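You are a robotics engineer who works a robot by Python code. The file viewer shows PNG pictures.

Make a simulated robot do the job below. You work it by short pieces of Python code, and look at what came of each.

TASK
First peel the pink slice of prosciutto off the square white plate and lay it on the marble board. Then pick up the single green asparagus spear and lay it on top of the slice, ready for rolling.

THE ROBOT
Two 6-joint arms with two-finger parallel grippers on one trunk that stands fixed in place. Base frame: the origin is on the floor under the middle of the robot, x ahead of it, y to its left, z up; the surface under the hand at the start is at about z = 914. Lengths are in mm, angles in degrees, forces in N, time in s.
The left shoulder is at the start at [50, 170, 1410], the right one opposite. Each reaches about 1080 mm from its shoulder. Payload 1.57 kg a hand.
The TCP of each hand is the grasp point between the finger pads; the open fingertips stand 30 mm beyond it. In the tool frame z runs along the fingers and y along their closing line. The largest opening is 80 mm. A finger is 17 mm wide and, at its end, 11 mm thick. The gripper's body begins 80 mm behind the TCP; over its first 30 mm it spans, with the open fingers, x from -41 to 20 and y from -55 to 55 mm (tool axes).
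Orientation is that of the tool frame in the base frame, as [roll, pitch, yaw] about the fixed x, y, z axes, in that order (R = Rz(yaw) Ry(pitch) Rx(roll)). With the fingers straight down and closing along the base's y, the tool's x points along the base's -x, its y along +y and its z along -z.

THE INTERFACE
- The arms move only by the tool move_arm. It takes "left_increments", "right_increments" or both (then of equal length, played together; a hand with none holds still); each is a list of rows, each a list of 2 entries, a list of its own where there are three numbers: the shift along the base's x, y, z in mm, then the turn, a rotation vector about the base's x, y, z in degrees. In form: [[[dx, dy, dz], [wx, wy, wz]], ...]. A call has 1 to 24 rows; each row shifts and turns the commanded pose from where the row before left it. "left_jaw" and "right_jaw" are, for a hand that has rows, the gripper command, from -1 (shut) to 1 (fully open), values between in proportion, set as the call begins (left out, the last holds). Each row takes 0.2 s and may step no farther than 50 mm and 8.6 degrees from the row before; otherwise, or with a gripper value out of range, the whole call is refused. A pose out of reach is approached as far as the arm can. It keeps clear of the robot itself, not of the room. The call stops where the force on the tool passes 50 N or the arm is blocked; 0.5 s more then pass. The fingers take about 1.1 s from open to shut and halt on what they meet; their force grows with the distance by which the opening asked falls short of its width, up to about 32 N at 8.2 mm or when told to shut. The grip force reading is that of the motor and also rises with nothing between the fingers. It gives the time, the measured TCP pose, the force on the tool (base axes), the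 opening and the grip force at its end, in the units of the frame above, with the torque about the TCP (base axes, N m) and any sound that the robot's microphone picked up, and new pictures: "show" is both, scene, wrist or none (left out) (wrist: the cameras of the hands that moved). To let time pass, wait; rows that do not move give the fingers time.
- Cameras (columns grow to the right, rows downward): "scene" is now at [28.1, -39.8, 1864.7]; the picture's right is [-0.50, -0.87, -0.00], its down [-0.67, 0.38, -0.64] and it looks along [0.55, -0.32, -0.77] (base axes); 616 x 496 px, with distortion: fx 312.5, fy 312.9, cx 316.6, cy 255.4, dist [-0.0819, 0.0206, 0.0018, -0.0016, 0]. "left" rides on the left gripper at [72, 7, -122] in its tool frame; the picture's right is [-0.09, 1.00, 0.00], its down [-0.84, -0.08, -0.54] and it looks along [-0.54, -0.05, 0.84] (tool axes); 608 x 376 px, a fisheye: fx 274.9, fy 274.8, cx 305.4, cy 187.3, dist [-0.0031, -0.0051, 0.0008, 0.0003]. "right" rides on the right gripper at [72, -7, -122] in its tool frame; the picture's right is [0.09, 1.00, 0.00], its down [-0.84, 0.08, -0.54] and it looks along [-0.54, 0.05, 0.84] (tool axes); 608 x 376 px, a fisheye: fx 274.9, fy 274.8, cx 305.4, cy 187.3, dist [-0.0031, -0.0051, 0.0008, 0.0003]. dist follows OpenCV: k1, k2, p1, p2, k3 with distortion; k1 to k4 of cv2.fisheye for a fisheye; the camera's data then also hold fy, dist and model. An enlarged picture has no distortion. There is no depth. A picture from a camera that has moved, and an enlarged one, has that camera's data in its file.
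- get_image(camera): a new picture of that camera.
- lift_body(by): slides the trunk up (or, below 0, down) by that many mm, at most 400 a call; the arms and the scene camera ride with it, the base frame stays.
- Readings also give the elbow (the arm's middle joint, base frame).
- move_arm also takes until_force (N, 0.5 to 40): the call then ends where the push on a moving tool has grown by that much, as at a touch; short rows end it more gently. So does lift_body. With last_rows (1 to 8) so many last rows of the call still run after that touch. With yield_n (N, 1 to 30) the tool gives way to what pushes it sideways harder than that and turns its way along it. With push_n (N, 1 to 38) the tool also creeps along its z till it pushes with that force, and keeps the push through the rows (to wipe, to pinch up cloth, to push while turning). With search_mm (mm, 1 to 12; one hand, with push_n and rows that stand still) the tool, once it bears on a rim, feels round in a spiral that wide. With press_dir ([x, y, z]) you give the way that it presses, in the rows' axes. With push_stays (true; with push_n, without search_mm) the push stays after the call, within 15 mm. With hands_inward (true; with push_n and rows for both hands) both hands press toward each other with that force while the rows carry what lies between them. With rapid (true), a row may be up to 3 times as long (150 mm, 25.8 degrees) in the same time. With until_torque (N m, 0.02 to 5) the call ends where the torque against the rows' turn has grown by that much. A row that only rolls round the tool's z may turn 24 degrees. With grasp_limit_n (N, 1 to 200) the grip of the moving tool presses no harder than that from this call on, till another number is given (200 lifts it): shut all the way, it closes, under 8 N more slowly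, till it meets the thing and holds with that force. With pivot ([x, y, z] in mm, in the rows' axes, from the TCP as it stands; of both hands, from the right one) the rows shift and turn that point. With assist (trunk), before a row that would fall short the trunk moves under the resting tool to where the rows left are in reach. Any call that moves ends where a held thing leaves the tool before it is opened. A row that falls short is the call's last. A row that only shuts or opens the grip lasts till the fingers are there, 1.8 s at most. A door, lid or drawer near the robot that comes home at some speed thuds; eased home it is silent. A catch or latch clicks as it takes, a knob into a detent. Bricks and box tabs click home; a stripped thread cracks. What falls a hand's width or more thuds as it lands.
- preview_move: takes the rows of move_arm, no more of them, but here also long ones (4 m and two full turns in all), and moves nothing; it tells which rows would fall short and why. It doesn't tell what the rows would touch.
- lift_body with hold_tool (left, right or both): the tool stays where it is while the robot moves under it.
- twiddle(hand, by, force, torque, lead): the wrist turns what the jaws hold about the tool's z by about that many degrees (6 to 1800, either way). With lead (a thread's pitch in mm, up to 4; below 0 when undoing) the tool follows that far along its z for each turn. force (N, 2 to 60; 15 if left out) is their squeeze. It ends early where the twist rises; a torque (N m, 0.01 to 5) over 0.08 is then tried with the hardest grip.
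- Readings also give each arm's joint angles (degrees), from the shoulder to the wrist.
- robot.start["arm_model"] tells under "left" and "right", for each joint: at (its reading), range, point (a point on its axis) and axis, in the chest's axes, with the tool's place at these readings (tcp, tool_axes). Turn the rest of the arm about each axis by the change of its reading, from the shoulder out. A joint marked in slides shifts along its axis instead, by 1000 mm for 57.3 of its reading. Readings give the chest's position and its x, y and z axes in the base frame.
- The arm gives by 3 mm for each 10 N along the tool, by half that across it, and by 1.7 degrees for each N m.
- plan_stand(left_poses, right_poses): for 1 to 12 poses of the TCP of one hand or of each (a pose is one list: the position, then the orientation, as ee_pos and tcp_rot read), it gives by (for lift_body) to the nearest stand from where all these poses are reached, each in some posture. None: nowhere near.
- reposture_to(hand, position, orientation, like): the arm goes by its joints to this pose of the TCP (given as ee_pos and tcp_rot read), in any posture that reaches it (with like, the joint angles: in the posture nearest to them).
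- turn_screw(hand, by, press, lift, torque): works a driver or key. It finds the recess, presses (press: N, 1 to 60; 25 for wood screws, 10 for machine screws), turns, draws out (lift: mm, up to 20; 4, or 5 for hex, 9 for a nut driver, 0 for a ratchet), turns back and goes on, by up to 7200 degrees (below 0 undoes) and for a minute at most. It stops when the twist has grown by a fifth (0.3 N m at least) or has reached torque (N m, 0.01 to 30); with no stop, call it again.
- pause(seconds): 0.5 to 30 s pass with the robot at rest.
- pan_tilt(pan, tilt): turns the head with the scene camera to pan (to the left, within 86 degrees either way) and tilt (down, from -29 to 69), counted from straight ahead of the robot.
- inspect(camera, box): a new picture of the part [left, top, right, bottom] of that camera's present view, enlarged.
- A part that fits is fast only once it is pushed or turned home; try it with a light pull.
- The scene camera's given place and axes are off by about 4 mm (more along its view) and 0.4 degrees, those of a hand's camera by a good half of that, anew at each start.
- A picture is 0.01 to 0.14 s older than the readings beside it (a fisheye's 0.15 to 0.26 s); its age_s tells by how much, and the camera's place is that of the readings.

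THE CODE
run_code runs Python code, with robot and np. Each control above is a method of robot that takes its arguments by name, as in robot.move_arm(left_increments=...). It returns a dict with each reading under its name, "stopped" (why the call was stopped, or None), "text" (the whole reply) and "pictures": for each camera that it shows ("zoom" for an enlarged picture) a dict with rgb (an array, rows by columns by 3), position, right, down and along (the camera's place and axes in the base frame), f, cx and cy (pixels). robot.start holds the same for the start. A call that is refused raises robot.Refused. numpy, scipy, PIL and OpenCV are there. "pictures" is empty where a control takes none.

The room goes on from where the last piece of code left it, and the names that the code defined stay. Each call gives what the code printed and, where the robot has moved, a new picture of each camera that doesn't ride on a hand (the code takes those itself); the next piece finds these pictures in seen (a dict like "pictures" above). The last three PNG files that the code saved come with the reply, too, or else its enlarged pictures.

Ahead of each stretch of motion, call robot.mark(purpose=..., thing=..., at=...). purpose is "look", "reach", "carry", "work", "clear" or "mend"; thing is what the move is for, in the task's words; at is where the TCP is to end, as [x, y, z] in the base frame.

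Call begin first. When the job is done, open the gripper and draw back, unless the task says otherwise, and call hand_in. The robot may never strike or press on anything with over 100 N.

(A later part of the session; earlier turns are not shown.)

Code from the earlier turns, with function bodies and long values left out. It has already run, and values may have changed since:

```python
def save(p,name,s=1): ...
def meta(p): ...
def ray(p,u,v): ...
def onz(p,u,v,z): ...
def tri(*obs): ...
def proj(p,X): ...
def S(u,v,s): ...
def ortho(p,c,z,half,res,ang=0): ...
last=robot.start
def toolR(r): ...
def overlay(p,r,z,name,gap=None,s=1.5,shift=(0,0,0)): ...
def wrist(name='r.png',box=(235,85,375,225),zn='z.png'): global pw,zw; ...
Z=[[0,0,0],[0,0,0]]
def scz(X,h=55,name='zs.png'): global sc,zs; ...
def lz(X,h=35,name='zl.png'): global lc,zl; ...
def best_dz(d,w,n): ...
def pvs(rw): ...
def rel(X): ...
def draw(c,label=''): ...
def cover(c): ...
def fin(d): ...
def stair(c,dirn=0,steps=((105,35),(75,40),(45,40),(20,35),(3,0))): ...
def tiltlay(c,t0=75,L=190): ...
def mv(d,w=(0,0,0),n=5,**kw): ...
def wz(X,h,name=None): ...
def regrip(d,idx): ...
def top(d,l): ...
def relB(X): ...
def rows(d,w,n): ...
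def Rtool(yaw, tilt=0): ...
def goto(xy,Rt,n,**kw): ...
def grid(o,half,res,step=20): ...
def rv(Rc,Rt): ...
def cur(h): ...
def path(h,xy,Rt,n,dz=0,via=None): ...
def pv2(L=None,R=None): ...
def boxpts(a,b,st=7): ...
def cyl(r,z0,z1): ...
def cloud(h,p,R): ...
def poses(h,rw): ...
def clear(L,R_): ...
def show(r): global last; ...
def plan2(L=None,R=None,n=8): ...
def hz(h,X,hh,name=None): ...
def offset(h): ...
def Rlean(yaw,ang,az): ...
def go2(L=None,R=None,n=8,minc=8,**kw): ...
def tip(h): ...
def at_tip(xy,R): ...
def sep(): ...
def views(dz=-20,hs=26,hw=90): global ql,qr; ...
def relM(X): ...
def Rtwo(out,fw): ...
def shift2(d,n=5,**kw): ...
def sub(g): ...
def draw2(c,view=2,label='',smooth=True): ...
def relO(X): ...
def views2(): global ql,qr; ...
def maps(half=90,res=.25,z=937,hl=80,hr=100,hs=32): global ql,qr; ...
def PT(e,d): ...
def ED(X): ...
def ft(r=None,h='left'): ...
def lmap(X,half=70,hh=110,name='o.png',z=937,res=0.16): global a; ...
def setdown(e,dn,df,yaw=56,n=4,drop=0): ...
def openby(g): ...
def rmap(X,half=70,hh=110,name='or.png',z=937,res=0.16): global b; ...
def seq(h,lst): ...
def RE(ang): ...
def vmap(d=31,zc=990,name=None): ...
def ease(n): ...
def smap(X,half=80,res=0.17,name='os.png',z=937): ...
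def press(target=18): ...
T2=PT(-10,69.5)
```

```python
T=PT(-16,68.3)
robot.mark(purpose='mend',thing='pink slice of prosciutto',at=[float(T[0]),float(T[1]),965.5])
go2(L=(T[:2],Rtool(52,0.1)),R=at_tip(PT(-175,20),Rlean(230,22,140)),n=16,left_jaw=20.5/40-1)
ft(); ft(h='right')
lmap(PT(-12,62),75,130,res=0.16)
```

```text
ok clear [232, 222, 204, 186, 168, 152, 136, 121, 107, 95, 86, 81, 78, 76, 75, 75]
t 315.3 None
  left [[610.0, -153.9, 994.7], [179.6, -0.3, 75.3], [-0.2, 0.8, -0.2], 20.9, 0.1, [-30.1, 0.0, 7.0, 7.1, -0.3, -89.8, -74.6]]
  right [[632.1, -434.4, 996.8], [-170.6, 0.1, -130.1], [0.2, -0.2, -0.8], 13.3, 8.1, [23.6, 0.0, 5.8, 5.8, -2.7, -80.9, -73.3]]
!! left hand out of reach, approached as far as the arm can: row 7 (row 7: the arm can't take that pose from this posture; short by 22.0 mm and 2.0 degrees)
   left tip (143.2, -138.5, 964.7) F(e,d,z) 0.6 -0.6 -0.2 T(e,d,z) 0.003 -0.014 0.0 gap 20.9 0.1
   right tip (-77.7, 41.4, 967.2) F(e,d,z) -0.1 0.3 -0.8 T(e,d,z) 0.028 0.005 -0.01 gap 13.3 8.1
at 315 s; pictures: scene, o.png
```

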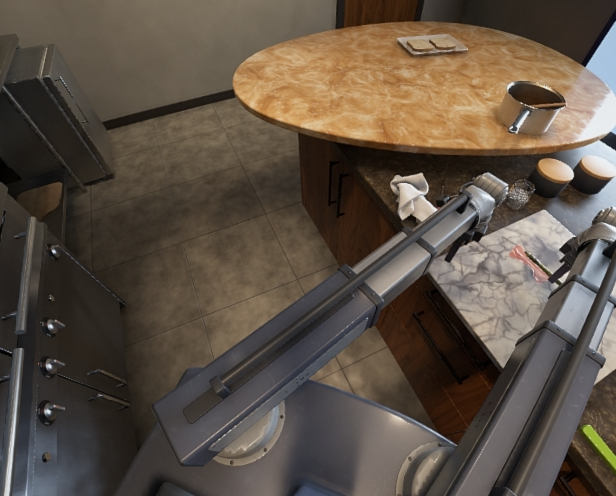

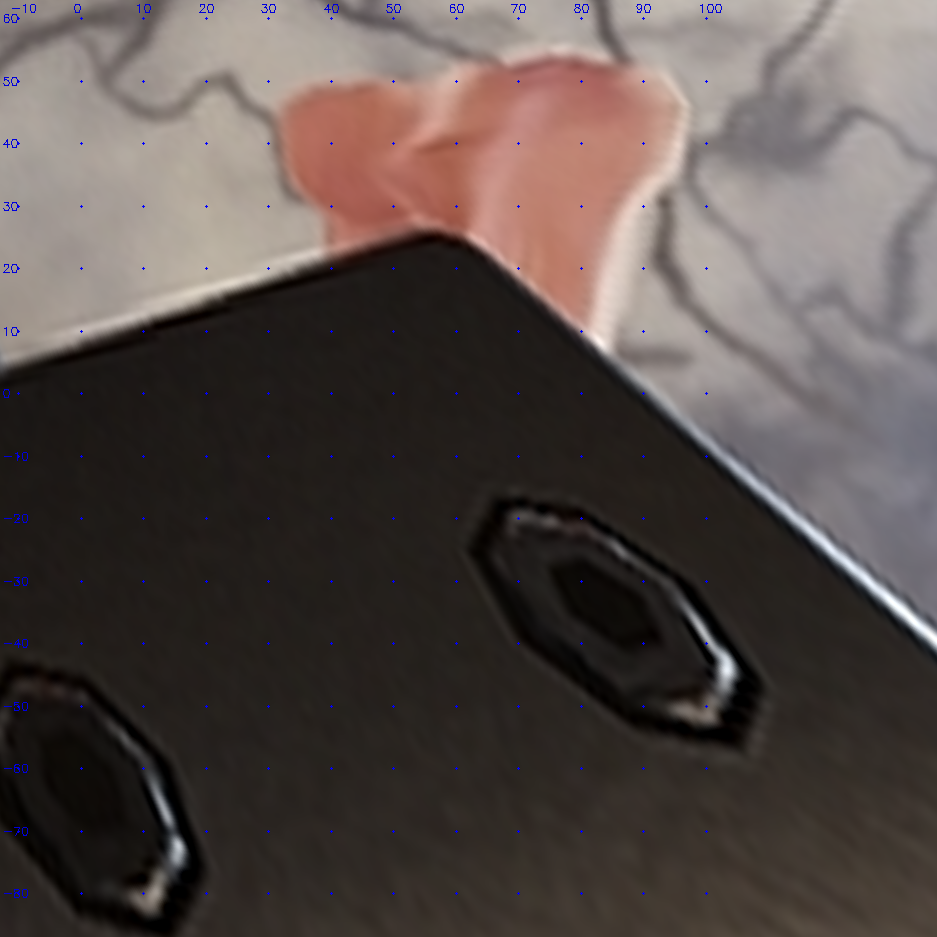

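```python
print(last['text'][-700:]); print(offset('left'),offset('right'))
```

```text
(row 7: the arm can't take that pose from this posture; short by 22.0 mm and 2.0 degrees)
right_ee_pos: [632.1, -434.4, 996.8]
right_tcp_rot: [-170.6, 0.1, -130.1]
right_wrist_force: [0.2, -0.2, -0.8]
right_ft_torque: [0.02, 0.02, -0.01]
right_finger_gap: 13.3
right_finger_force: 8.1
right_joint angles: [23.6, 0.0, 5.8, 5.8, -2.7, -80.9, -73.3]
right_elbow: [512.5, -371.5, 1216.7]
left joints allow a turn about the tool's z of: [90.0, -240.0]
right joints allow a turn about the tool's z of: [240.0, -90.0]
trunk travel left (down, up): [-721.0, 249.0]
chest position: [0.7, -0.5, 1214.5]
chest axes: [[1.0, 0.0, -0.0005], [0.0, 1.0, 0.0007], [0.0005, -0.0007, 1.0]]
head pan, tilt: [19.9, 55.0]
(0.87, [3.84375, -2.109375]) (-1.01, [2.015625, -4.03125])
at 315 s; pictures: scene
```

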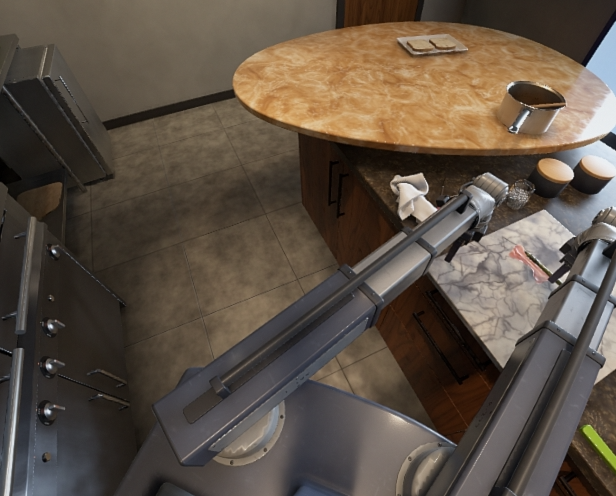

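```python
def go3(L=None,R=None,n=8,**kw):
    inc={h+'_increments':path(h,s[0],s[1],n,offset(h)[0]) for h,s in (('left',L),('right',R)) if s is not None}
    c=clear(inc.get('left_increments'),inc.get('right_increments')); pv=pv2(inc.get('left_increments'),inc.get('right_increments'))
    print(pv[:200],'clear',c)
    if min(c)<8 or pv!='ok': print('NOT MOVED'); return None
    return show(robot.move_arm(**inc,**kw))
go3(L=(T[:2],Rtool(52,0.1)),R=at_tip(PT(-175,20),Rlean(230,22,140)),n=12)
ft(); ft(h='right')
lmap(PT(-12,62),75,130,res=0.16)
```

```text
left hand would fall short: row 5 (row 5: the arm can't take that pose from this posture; short by 19.0 mm and 2.0 degrees; no clear posture reaches the last pose from here; with assist the robot look clear [144, 136, 123, 111, 100, 90, 85, 81, 78, 76, 75, 75]
NOT MOVED
   left tip (143.2, -138.5, 964.7) F(e,d,z) 0.6 -0.6 -0.2 T(e,d,z) 0.003 -0.014 0.0 gap 20.9 0.1
   right tip (-77.7, 41.4, 967.2) F(e,d,z) -0.1 0.3 -0.8 T(e,d,z) 0.028 0.005 -0.01 gap 13.3 8.1
at 315 s; pictures: scene, o.png
```

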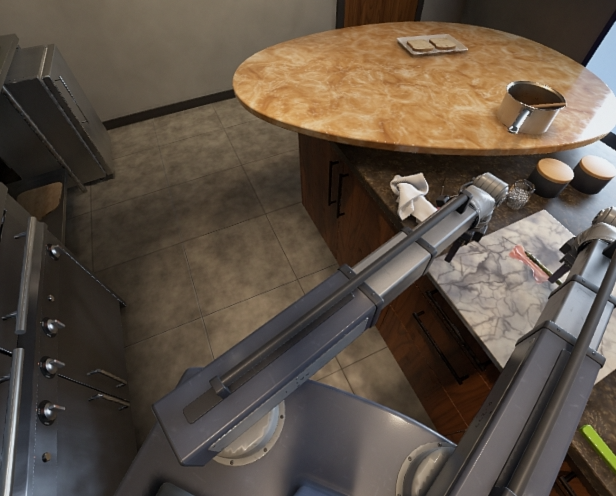

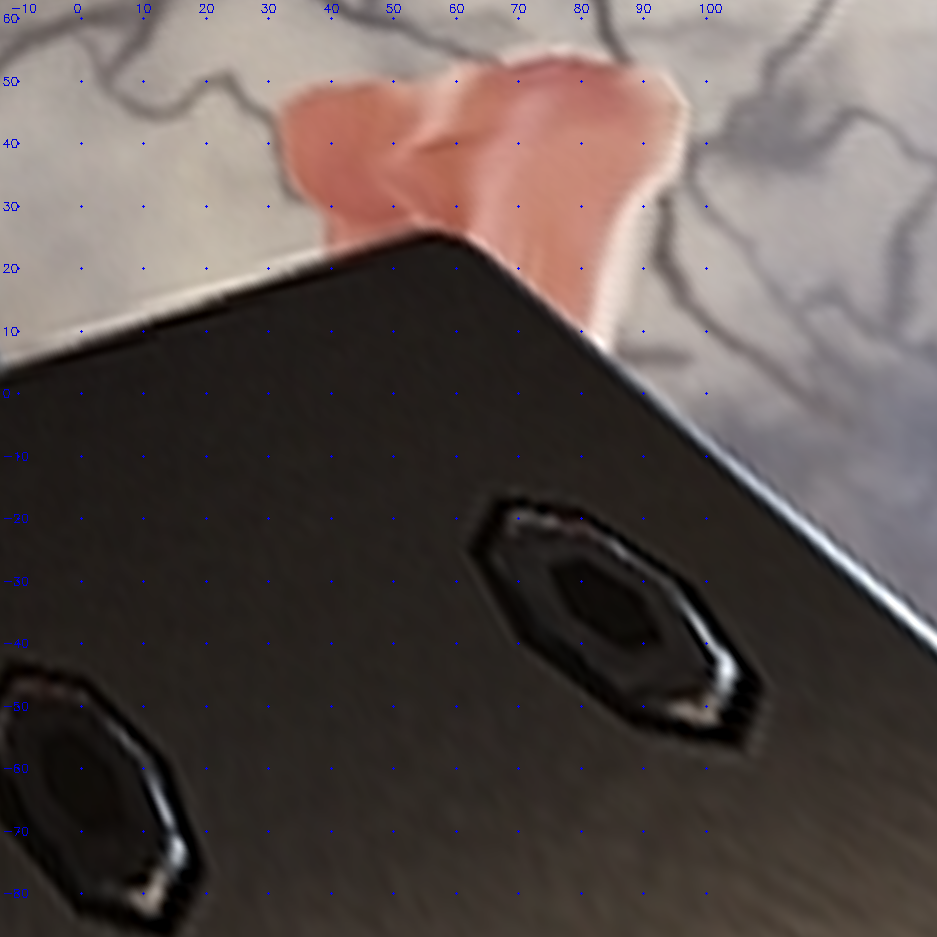

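```python
import copy
Lr0=path('left',T[:2],Rtool(52,0.1),12,0); Rr0=path('right',*at_tip(PT(-175,20),Rlean(230,22,140)),12,offset('right')[0])
def adj(rw,o,sl):
    rw=copy.deepcopy(rw); rw[0][0][2]+=float(o)
    for q in rw: q[0][2]+=float(sl*np.hypot(*q[0][:2]))
    return rw
okl=[]
for o in (-1,-0.5,0,0.5,1,1.5,2):
    row=''
    for sl in np.arange(-0.012,0.0061,0.002):
        g_=pv2(adj(Lr0,o,sl),None)=='ok'; row+='#' if g_ else '.'
        if g_: okl.append((o,sl))
    print(o,row)
print(np.mean(okl,0), pv2(None,Rr0)[:100])
```

```text
-1 ..........
-0.5 ..........
0 ..........
0.5 ..........
1 ..........
1.5 ..........
2 ..........
numpy/_core/fromnumeric.py:3860: RuntimeWarning: Mean of empty slice.
  return _methods._mean(a, axis=axis, dtype=dtype,
numpy/_core/_methods.py:144: RuntimeWarning: invalid value encountered in scalar divide
  ret = ret.dtype.type(ret / rcount)
nan ok
at 315 s; pictures: scene
```

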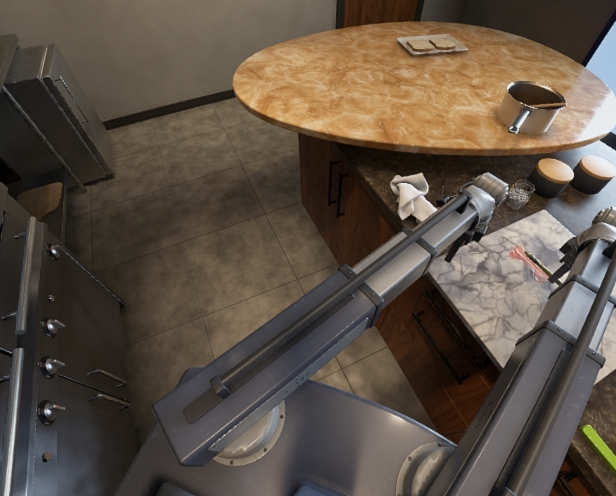

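```python
for n_ in (12,16,22):
    for tg in (T[:2],PT(-16,40)[:2],PT(40,0)[:2]):
        for sl in (0,-0.0035):
            print(n_,tg.round(),sl,pv2(adj(path('left',tg,Rtool(52,0.1),n_,0),0.87,sl),None)[:150])
print(pv2(adj(Lr0,0.87,-0.0035),None))
```

```text
12 [ 693. -401.] 0 left hand would fall short: row 5 (row 5: the arm can't take that pose from this posture; short by 19.0 mm and 2.0 degrees; no clear posture reaches t
12 [ 693. -401.] -0.0035 left hand would fall short: row 5 (row 5: the arm can't take that pose from this posture; short by 28.0 mm and 2.0 degrees; no clear posture reaches t
12 [ 669. -386.] 0 left hand would fall short: row 5 (row 5: the arm can't take that pose from this posture; short by 26.0 mm and 2.0 degrees; no clear posture reaches t
12 [ 669. -386.] -0.0035 left hand would fall short: row 5 (row 5: the arm can't take that pose from this posture; short by 26.0 mm and 2.0 degrees; no clear posture reaches t
12 [ 667. -317.] 0 left hand would fall short: row 5 (row 5: the arm can't take that pose from this posture; short by 19.0 mm and 2.0 degrees; no clear posture reaches t
12 [ 667. -317.] -0.0035 left hand would fall short: row 5 (row 5: the arm can't take that pose from this posture; short by 19.0 mm and 2.0 degrees; no clear posture reaches t
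16 [ 693. -401.] 0 left hand would fall short: row 5 (row 5: the arm can't take that pose from this posture; short by 20.0 mm and 2.0 degrees; no clear posture reaches t
16 [ 693. -401.] -0.0035 left hand would fall short: row 5 (row 5: the arm can't take that pose from this posture; short by 20.0 mm and 2.0 degrees; no clear posture reaches t
16 [ 669. -386.] 0 left hand would fall short: row 5 (row 5: the arm can't take that pose from this posture; short by 19.0 mm and 2.0 degrees; no clear posture reaches t
16 [ 669. -386.] -0.0035 left hand would fall short: row 5 (row 5: the arm can't take that pose from this posture; short by 19.0 mm and 2.0 degrees; no clear posture reaches t
16 [ 667. -317.] 0 left hand would fall short: row 5 (row 5: the arm can't take that pose from this posture; short by 7.0 mm and 1.0 degrees; no clear posture reaches th
16 [ 667. -317.] -0.0035 left hand would fall short: row 5 (row 5: the arm can't take that pose from this posture; short by 7.0 mm and 1.0 degrees; no clear posture reaches th
22 [ 693. -401.] 0 left hand would fall short: row 5 (row 5: the arm can't take that pose from this posture; short by 8.0 mm and 1.0 degrees; no clear posture reaches th
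22 [ 693. -401.] -0.0035 left hand would fall short: row 5 (row 5: the arm can't take that pose from this posture; short by 8.0 mm and 1.0 degrees; no clear posture reaches th
22 [ 669. -386.] 0 left hand would fall short: row 5 (row 5: the arm can't take that pose from this posture; short by 13.0 mm and 1.0 degrees; no clear posture reaches t
22 [ 669. -386.] -0.0035 left hand would fall short: row 5 (row 5: the arm can't take that pose from this posture; short by 13.0 mm and 1.0 degrees; no clear posture reaches t
22 [ 667. -317.] 0 left hand would fall short: row 5 (row 5: the arm can't take that pose from this posture; short by 10.0 mm and 1.0 degrees; no clear posture reaches t
22 [ 667. -317.] -0.0035 left hand would fall short: row 5 (row 5: the arm can't take that pose from this posture; short by 10.0 mm and 1.0 degrees; no clear posture reaches t
left hand would fall short: row 5 (row 5: the arm can't take that pose from this posture; short by 28.0 mm and 2.0 degrees; no clear posture reaches the last pose from here; with assist the robot looks for a place from which the rows are in reach)
at 315 s; pictures: scene
```

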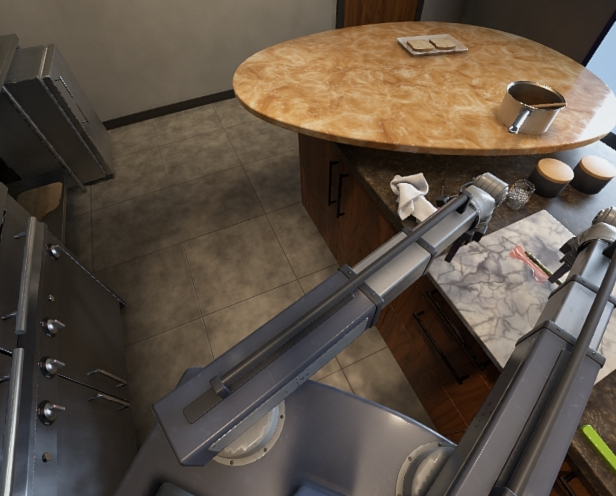

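```python
import re
def fr(t):
    m=re.search(r'row (\d+)',t); return 'ok' if t=='ok' else m.group(1)
zz=[[[0,0,0],[0,0,0]] for _ in range(12)]
nr=path('left',T[:2],cur('left')[1],12,0)
for o in np.arange(-2,3.9,0.35):
    print(round(o,2),fr(pv2(adj(zz,o,0),None)),fr(pv2(adj(nr,o,0),None)),[fr(pv2(adj(Lr0,o,sl),None)) for sl in (-0.007,-0.0035,0,0.0035)])
print(np.round([q[0] for q in Lr0],2))
```

```text
-2.0 ok 1 ['1', '1', '1', '1']
-1.65 ok 1 ['1', '1', '1', '2']
-1.3 ok 2 ['2', '2', '2', '2']
-0.95 ok 3 ['2', '2', '3', '3']
-0.6 ok 3 ['3', '3', '3', '3']
-0.25 ok 3 ['3', '3', '3', '3']
0.1 ok 3 ['3', '3', '3', '4']
0.45 ok 4 ['3', '3', '4', '5']
0.8 ok 5 ['4', '5', '5', '5']
1.15 ok 5 ['5', '5', '5', '5']
1.5 ok 5 ['5', '5', '5', '12']
1.85 ok 6 ['5', '5', '6', '12']
2.2 ok 11 ['5', '6', '11', '12']
2.55 ok 11 ['6', '9', '12', '12']
2.9 ok 11 ['9', '11', '12', '12']
3.25 ok 11 ['9', '11', '12', '1']
3.6 ok 1 ['1', '1', '1', '1']
[[  1.72  -5.16  -0.  ]
 [  5.17 -15.47  -0.  ]
 [  8.61 -25.79  -0.  ]
 [  8.61 -25.79  -0.  ]
 [  8.61 -25.79  -0.  ]
 [  8.61 -25.79  -0.  ]
 [  8.61 -25.79  -0.  ]
 [  8.61 -25.79  -0.  ]
 [  8.61 -25.79  -0.  ]
 [  8.61 -25.79  -0.  ]
 [  5.17 -15.47   0.  ]
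 [  1.72  -5.16   0.  ]]
at 315 s; pictures: scene
```

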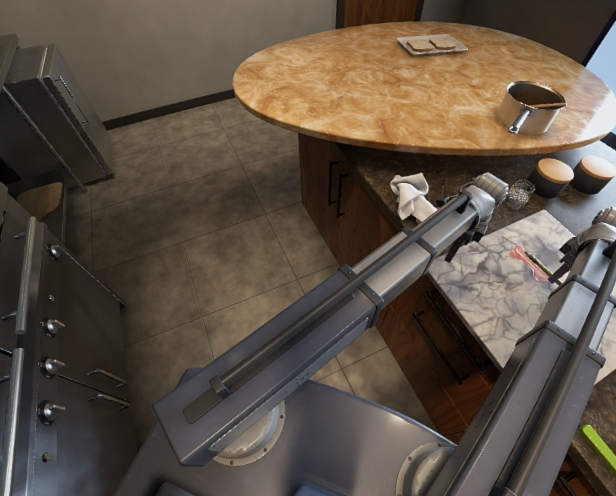

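```python
def fit_rows(h,rw):
    rw=copy.deepcopy(rw); out=[]
    for i in range(len(rw)):
        oks=[]
        for dz in np.arange(-4,4.01,0.5):
            t=copy.deepcopy(rw[:i+1]); t[i][0][2]+=float(dz)
            if pv2(*([t,None] if h=='left' else [None,t]))=='ok': oks.append(dz)
        if not oks: print('row',i+1,'none'); return rw,i
        rw[i][0][2]+=float((min(oks)+max(oks))/2); out.append((min(oks),max(oks)))
        print(i+1,out[-1],round(sum(q[0][2] for q in rw[:i+1]),2))
    return rw,len(rw)
Lf,k_=fit_rows('left',Lr0)
```

```text
1 (np.float64(-1.5), np.float64(3.0)) 0.75
2 (np.float64(-1.5), np.float64(3.0)) 1.5
3 (np.float64(-1.0), np.float64(3.5)) 2.75
4 (np.float64(-2.0), np.float64(2.5)) 3.0
5 (np.float64(-1.0), np.float64(3.5)) 4.24
6 (np.float64(-2.0), np.float64(2.5)) 4.49
7 (np.float64(-2.0), np.float64(2.5)) 4.74
8 (np.float64(-3.0), np.float64(1.5)) 3.99
9 (np.float64(-1.5), np.float64(3.0)) 4.74
10 (np.float64(-2.5), np.float64(2.0)) 4.49
11 (np.float64(-1.5), np.float64(1.5)) 4.49
row 12 none
at 315 s; pictures: scene
```

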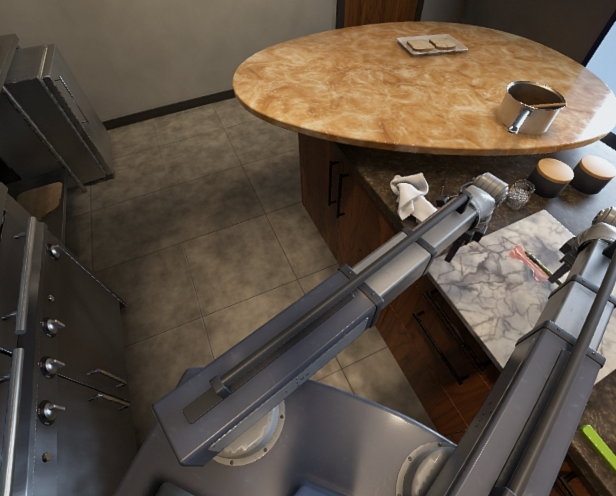

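```python
T=PT(-15,63.5)
Lr1=path('left',T[:2],Rtool(52,0.1),12,0)
for i,dz in enumerate([0.8,0.7,0.9,0.9,0.8,0.4]): Lr1[i][0][2]+=dz
pv=pv2(Lr1,Rr0); c_=clear(Lr1,Rr0); print(pv[:200],c_)
robot.mark(purpose='mend',thing='pink slice of prosciutto',at=[float(T[0]),float(T[1]),965.5])
if pv=='ok':
    show(robot.move_arm(left_increments=Lr1,right_increments=Rr0,left_jaw=15/40-1)); ft(); ft(h='right')
    lmap(PT(-12,62),75,130,res=0.16)
```

```text
ok [144, 136, 124, 112, 101, 91, 86, 82, 79, 76, 76, 75]
t 317.8 None
  left [[668.7, -333.8, 993.9], [-179.7, -0.2, 57.9], [0.2, -1.0, -0.5], 14.7, 0.1, [-39.1, 0.0, 11.4, 11.5, -0.1, -90.3, -82.9]]
  right [[569.1, -487.0, 1007.1], [-160.4, 0.1, -129.8], [0.7, -0.1, -1.1], 13.3, 7.6, [30.2, 0.0, 3.8, 3.8, -3.5, -70.6, -79.7]]
!! left hand out of reach, approached as far as the arm can: row 9 (row 9: the arm can't take that pose from this posture; short by 17.0 mm and 2.0 degrees)
   left tip (26.8, 10.4, 963.9) F(e,d,z) -0.7 0.7 -0.5 T(e,d,z) -0.028 0.031 0.01 gap 14.7 0.1
   right tip (-157.0, 23.7, 978.8) F(e,d,z) 0.3 0.6 -1.1 T(e,d,z) 0.019 0.011 0.0 gap 13.3 7.6
at 318 s; pictures: scene, o.png
```

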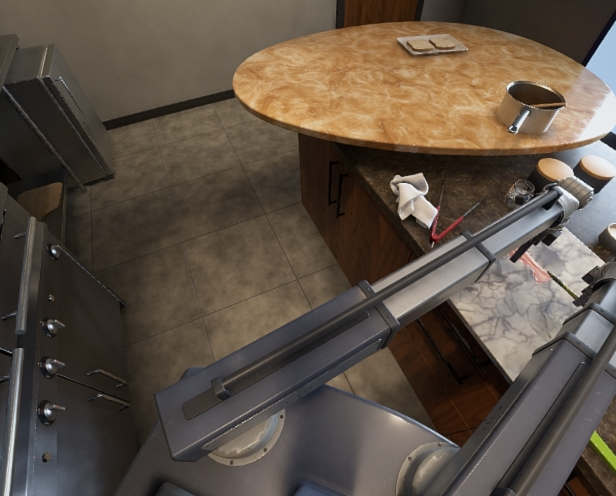

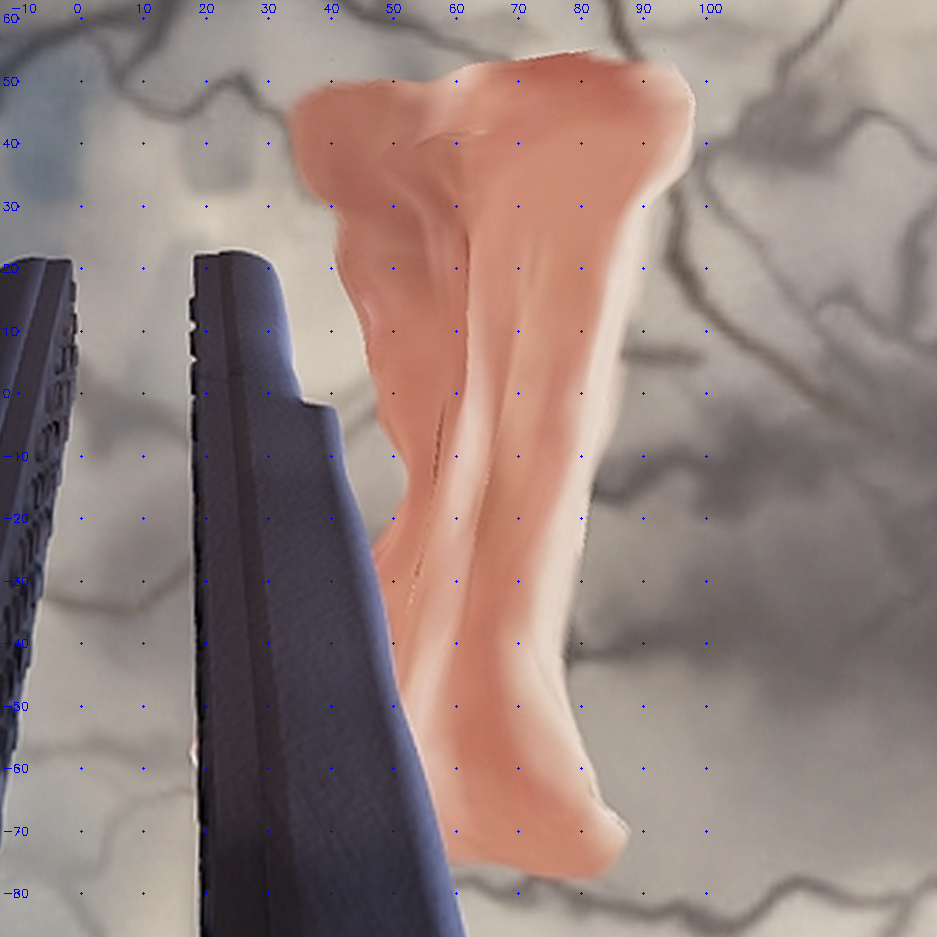

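```python
oL=offset('left')[0]; print(oL)
for d_ in (60,63,65,67,69):
    print(d_,[fr(pv2(adj(path('left',PT(-14,d_)[:2],Rtool(51,0.1),6,0),oL,sl),None)) for sl in (-0.05,-0.035,-0.02,-0.01,0,0.01,0.02,0.035,0.05)])
print(robot.start['arm_model']['left'])
```

```text
0.35
60 ['3', '4', '5', '5', 'ok', 'ok', 'ok', 'ok', 'ok']
63 ['3', '4', '5', '5', 'ok', 'ok', 'ok', 'ok', 'ok']
65 ['3', '4', '5', '5', 'ok', 'ok', 'ok', 'ok', 'ok']
67 ['3', '4', '5', '5', 'ok', 'ok', 'ok', 'ok', 'ok']
69 ['3', '4', '5', '5', 'ok', 'ok', 'ok', 'ok', 'ok']
{'at': [0.0, 0.0, 8.98, 10.65, 0.0, -90.0, 0.0], 'range': [[-107.0, 107.0], [0.0, 0.0], [0.0, 14.0], [0.0, 14.0], [-164.0, 164.0], [-115.0, 115.0], [-172.0, 172.0]], 'point': [[49.4, 170.8, -109.4], [49.3, 170.8, 0.6], [486.1, 170.8, 0.8], [691.9, 170.8, 0.9], [691.9, 170.8, 0.9], [791.9, 170.8, 1.0], [791.9, 170.8, -64.0]], 'axis': [[-0.0005, 0.0006, 1.0], [0.0, 0.0, 0.0], [1.0, 0.0, 0.0005], [1.0, 0.0, 0.0005], [-1.0, 0.0, -0.0005], [0.0, -1.0, 0.0005], [-0.0004, 0.0005, 1.0]], 'slides': [False, False, True, True, False, False, False], 'tcp': [792.0, 170.7, -219.0], 'tool_axes': [[-1.0, 0.0, -0.0004], [0.0, 1.0, -0.0005], [0.0004, -0.0005, -1.0]]}
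at 318 s; pictures: scene
```

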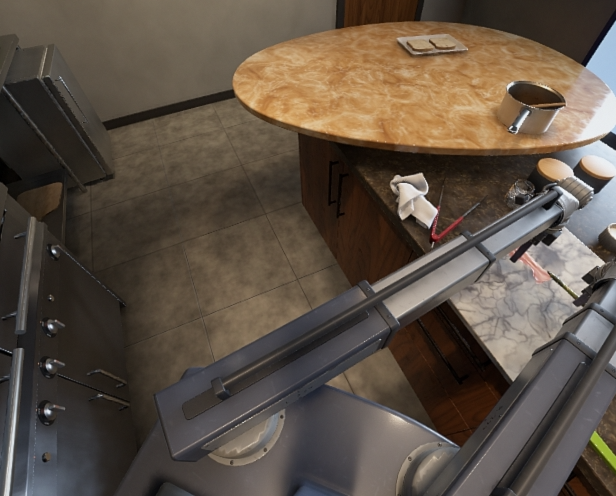

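```python
T=PT(-14,68.5)
robot.mark(purpose='mend',thing='pink slice of prosciutto',at=[float(T[0]),float(T[1]),965.5])
Lr1=adj(path('left',T[:2],Rtool(51,0.1),7,0),oL,0.004)
c_=clear(Lr1,None); print(c_)
if min(c_)>20:
    show(robot.move_arm(left_increments=Lr1,left_jaw=20/40-1)); ft(); ft(h='right')
    lmap(PT(-25,62),60,110,res=0.13)
```

```text
[88, 83, 77, 70, 63, 60, 58]
t 319.5 None
  left [[694.6, -399.9, 994.5], [-179.8, -0.1, 51.4], [0.0, 0.8, 0.4], 19.8, 0.0, [-41.4, 0.0, 13.1, 13.2, 0.0, -90.1, -87.2]]
  right [[569.2, -487.0, 1007.0], [-160.5, 0.1, -129.8], [-0.3, -0.3, -0.6], 13.3, 8.1, [30.2, 0.0, 3.8, 3.8, -3.5, -70.6, -79.7]]
   left tip (-13.6, 68.9, 964.5) F(e,d,z) 0.7 -0.4 0.4 T(e,d,z) 0.0 0.036 -0.01 gap 19.8 0.0
   right tip (-156.9, 23.7, 978.7) F(e,d,z) -0.4 -0.1 -0.6 T(e,d,z) 0.061 -0.017 0.01 gap 13.3 8.1
at 319 s; pictures: scene, o.png
```

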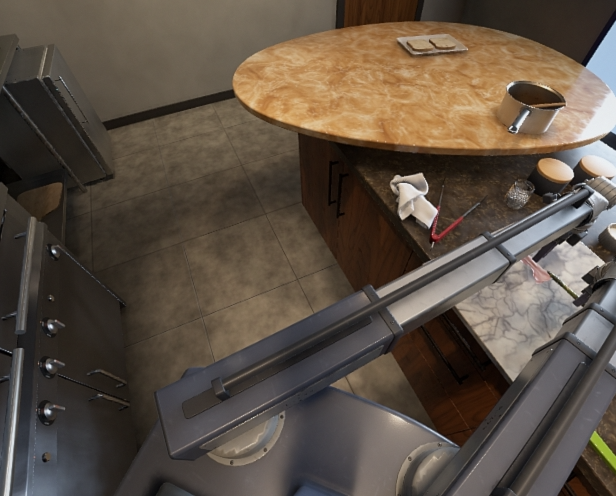

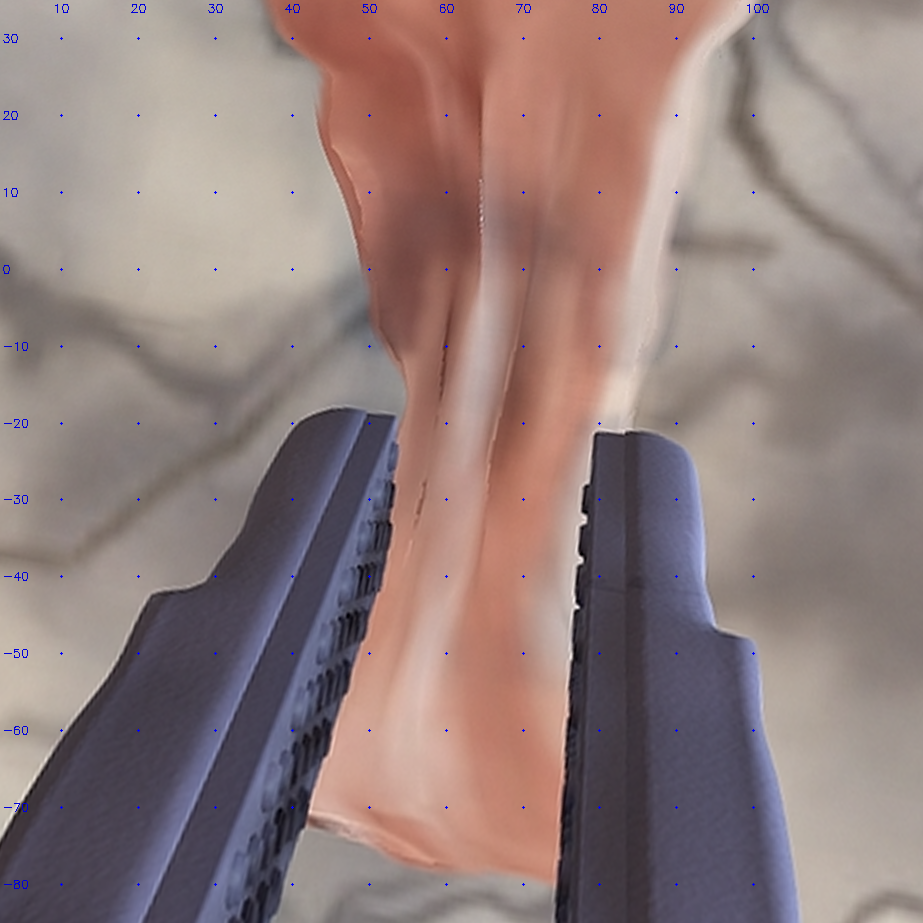

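```python
show(robot.lift_body(by=-32,until_force=15)); ft(); ft(h='right')
if last['left_wrist_force'][2]<12: show(robot.lift_body(by=-0.8)); ft()
openby(38)
lmap(PT(-12,62),75,130,res=0.16)
```

```text
t 322.1 the force on the tool changed by as much as was asked; the commanded pose is now the measured one
  left [[694.0, -399.3, 966.5], [-179.9, 0.0, 51.4], [0.5, 0.3, 4.5], 19.7, 0.1, [-41.4, 0.0, 13.1, 13.2, 0.0, -90.1, -87.1]]
  right [[567.0, -487.1, 979.0], [-160.1, -0.1, -129.9], [-0.2, 0.5, -0.2], 13.3, 8.0, [30.2, 0.0, 3.8, 3.8, -3.5, -70.5, -79.7]]
   left tip (-13.5, 68.1, 936.5) F(e,d,z) 0.5 0.2 4.5 T(e,d,z) -0.022 0.003 0.02 gap 19.7 0.1
   right tip (-158.4, 22.2, 950.8) F(e,d,z) 0.3 -0.4 -0.2 T(e,d,z) -0.008 0.006 0.0 gap 13.3 8.0
t 322.5 None
  left [[694.0, -399.3, 966.5], [-179.9, 0.0, 51.4], [-0.7, -0.6, 4.2], 19.7, 0.0, [-41.4, 0.0, 13.1, 13.2, 0.0, -90.1, -87.1]]
  right [[567.0, -487.1, 978.9], [-160.3, 0.0, -129.9], [0.4, -0.9, -0.5], 13.3, 8.3, [30.2, 0.0, 3.8, 3.8, -3.4, -70.6, -79.7]]
   left tip (-13.5, 68.1, 936.5) F(e,d,z) -0.9 -0.2 4.2 T(e,d,z) 0.0 0.0 0.0 gap 19.7 0.0
t 323.5 None
  left [[693.9, -399.3, 966.5], [-179.9, -0.1, 51.4], [0.1, -0.1, 2.6], 37.8, 0.1, [-41.4, 0.0, 13.1, 13.2, 0.0, -90.1, -87.1]]
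  right [[567.0, -487.2, 978.9], [-160.4, 0.0, -129.9], [0.1, -0.2, -0.1], 13.3, 7.8, [30.2, 0.0, 3.8, 3.8, -3.4, -70.6, -79.7]]
   left tip (-13.5, 68.1, 936.5) F(e,d,z) -0.0 0.1 2.6 T(e,d,z) -0.008 0.006 -0.03 gap 37.8 0.1
at 324 s; pictures: scene, o.png
```

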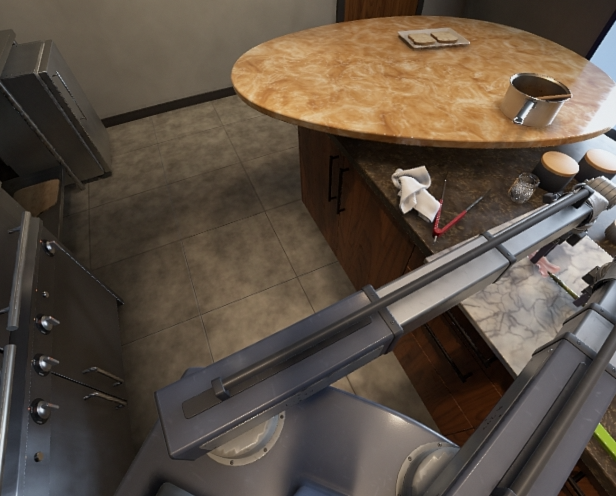

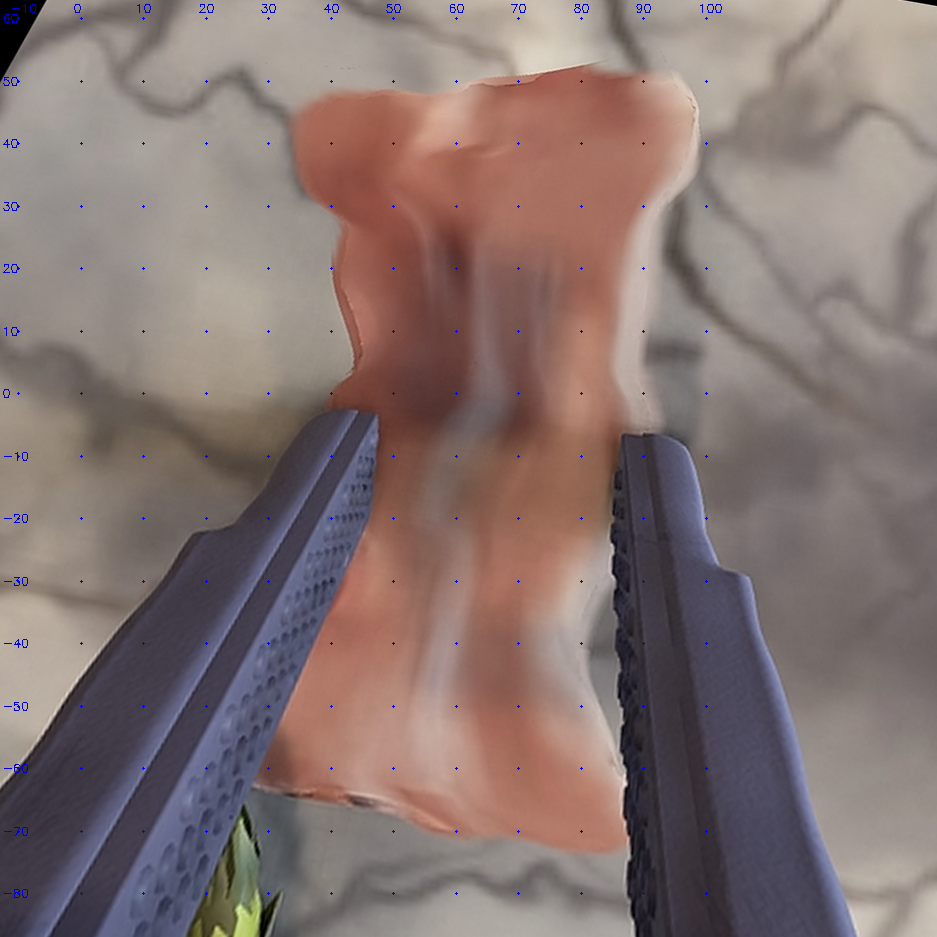

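```python
show(robot.lift_body(by=-0.7)); ft()
openby(51)
show(robot.lift_body(by=28)); ft(); ft(h='right')
robot.pause(seconds=0.5)
lmap(PT(-12,62),75,130,res=0.16)
```

```text
t 324.1 None
  left [[693.8, -399.2, 966.4], [180.0, -0.1, 51.4], [2.5, -0.7, 19.0], 37.4, 0.1, [-41.4, 0.0, 13.2, 13.3, -0.1, -90.0, -87.1]]
  right [[567.0, -486.8, 977.7], [-160.3, 0.0, -129.9], [0.5, -0.7, 0.1], 13.3, 8.1, [30.2, 0.0, 3.8, 3.8, -3.4, -70.6, -79.7]]
   left tip (-13.4, 68.0, 936.4) F(e,d,z) 0.8 2.5 19.0 T(e,d,z) 0.008 -0.006 0.01 gap 37.4 0.1
t 325.4 None
  left [[693.9, -399.3, 966.4], [180.0, -0.1, 51.4], [0.5, 0.0, 19.9], 49.7, 0.0, [-41.4, 0.0, 13.2, 13.3, -0.1, -90.1, -87.1]]
  right [[566.8, -486.7, 977.7], [-160.2, 0.0, -129.9], [-0.5, -0.6, -0.3], 13.3, 7.4, [30.2, 0.0, 3.8, 3.8, -3.4, -70.6, -79.7]]
   left tip (-13.5, 68.1, 936.4) F(e,d,z) 0.3 0.4 19.9 T(e,d,z) 0.006 0.008 0.0 gap 49.7 0.0
t 326.5 None
  left [[697.0, -401.2, 991.5], [-179.9, -0.1, 51.4], [0.5, -0.4, 0.1], 50.5, 0.0, [-41.5, 0.0, 13.2, 13.3, -0.1, -90.1, -87.1]]
  right [[569.1, -487.4, 1004.8], [-160.3, 0.0, -129.9], [0.5, -0.3, -1.4], 13.3, 8.4, [30.2, 0.0, 3.8, 3.8, -3.5, -70.6, -79.7]]
   left tip (-13.3, 71.7, 961.5) F(e,d,z) -0.1 0.6 0.1 T(e,d,z) 0.017 0.025 0.01 gap 50.5 0.0
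   right tip (-157.4, 24.0, 976.6) F(e,d,z) 0.0 0.6 -1.4 T(e,d,z) 0.008 -0.006 0.03 gap 13.3 8.4
at 327 s; pictures: scene, o.png
```

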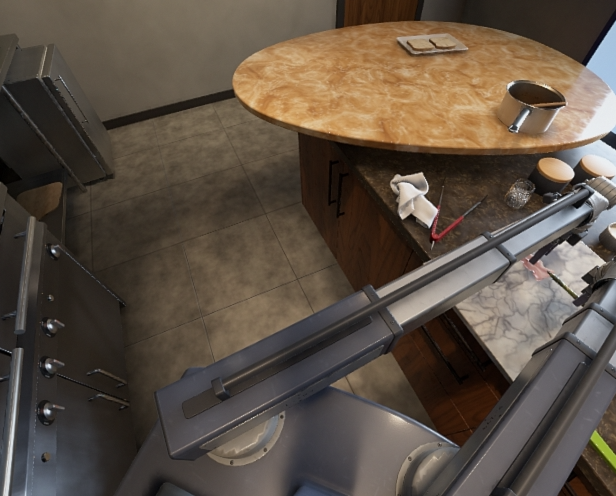

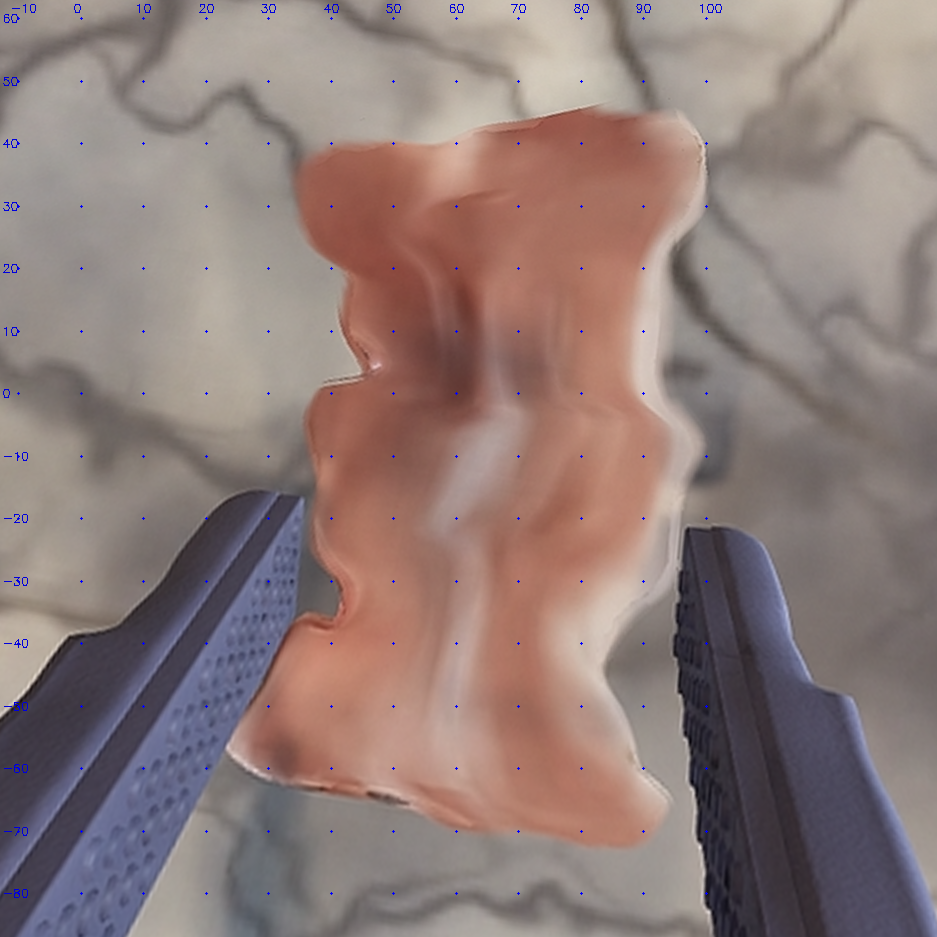

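```python
TP=PT(-11,66.5)
robot.mark(purpose='carry',thing='green asparagus spear',at=[float(TP[0]),float(TP[1]),972])
Lr0=path('left',[560,0],Rtool(90),16,0); oL=offset('left')[0]
print(oL,[(sl,fr(pv2(adj(Lr0,oL,sl),None))) for sl in (-0.012,-0.007,-0.0035,0,0.0035,0.007)])
Lr1=adj(Lr0,oL,-0.0035)
Rr1=[copy.deepcopy(Z) for _ in range(3)]+path('right',TP[:2],Rtool(230),13,0); Rr1[0][0][2]+=float(offset('right')[0])
pv=pv2(Lr1,Rr1); c_=clear(Lr1,Rr1); print(pv[:200],c_)
if pv=='ok' and min(c_)>20:
    show(robot.move_arm(left_increments=Lr1,right_increments=Rr1)); ft(h='right')
    b0=hz('right',tip('right'),130,'b0.png'); smap(PT(-8,62),80,0.17)
```

```text
-0.26 [(-0.012, '5'), (-0.007, '6'), (-0.0035, 'ok'), (0, 'ok'), (0.0035, '14'), (0.007, '13')]
ok [61, 70, 85, 98, 107, 111, 121, 133, 146, 160, 176, 192, 209, 225, 235, 239]
t 328.8 None
  left [[644.0, -239.3, 993.8], [180.0, 0.1, 66.8], [0.6, 0.3, 0.1], 50.5, 0.1, [-34.6, 0.0, 9.1, 9.2, 0.0, -90.0, -78.7]]
  right [[601.1, -463.4, 999.9], [-165.3, 0.1, -129.8], [-0.4, -0.3, 0.0], 13.3, 8.0, [26.8, 0.0, 4.9, 4.9, -3.4, -75.7, -76.4]]
!! left hand out of reach, approached as far as the arm can: row 7 (row 7: the arm can't take that pose from this posture; short by 11.0 mm and 1.0 degrees)
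   right tip (-119.3, 34.6, 970.9) F(e,d,z) -0.5 -0.2 0.0 T(e,d,z) -0.025 0.017 0.01 gap 13.3 8.0
at 329 s; pictures: scene, b0.png, zs.png, os.png
```

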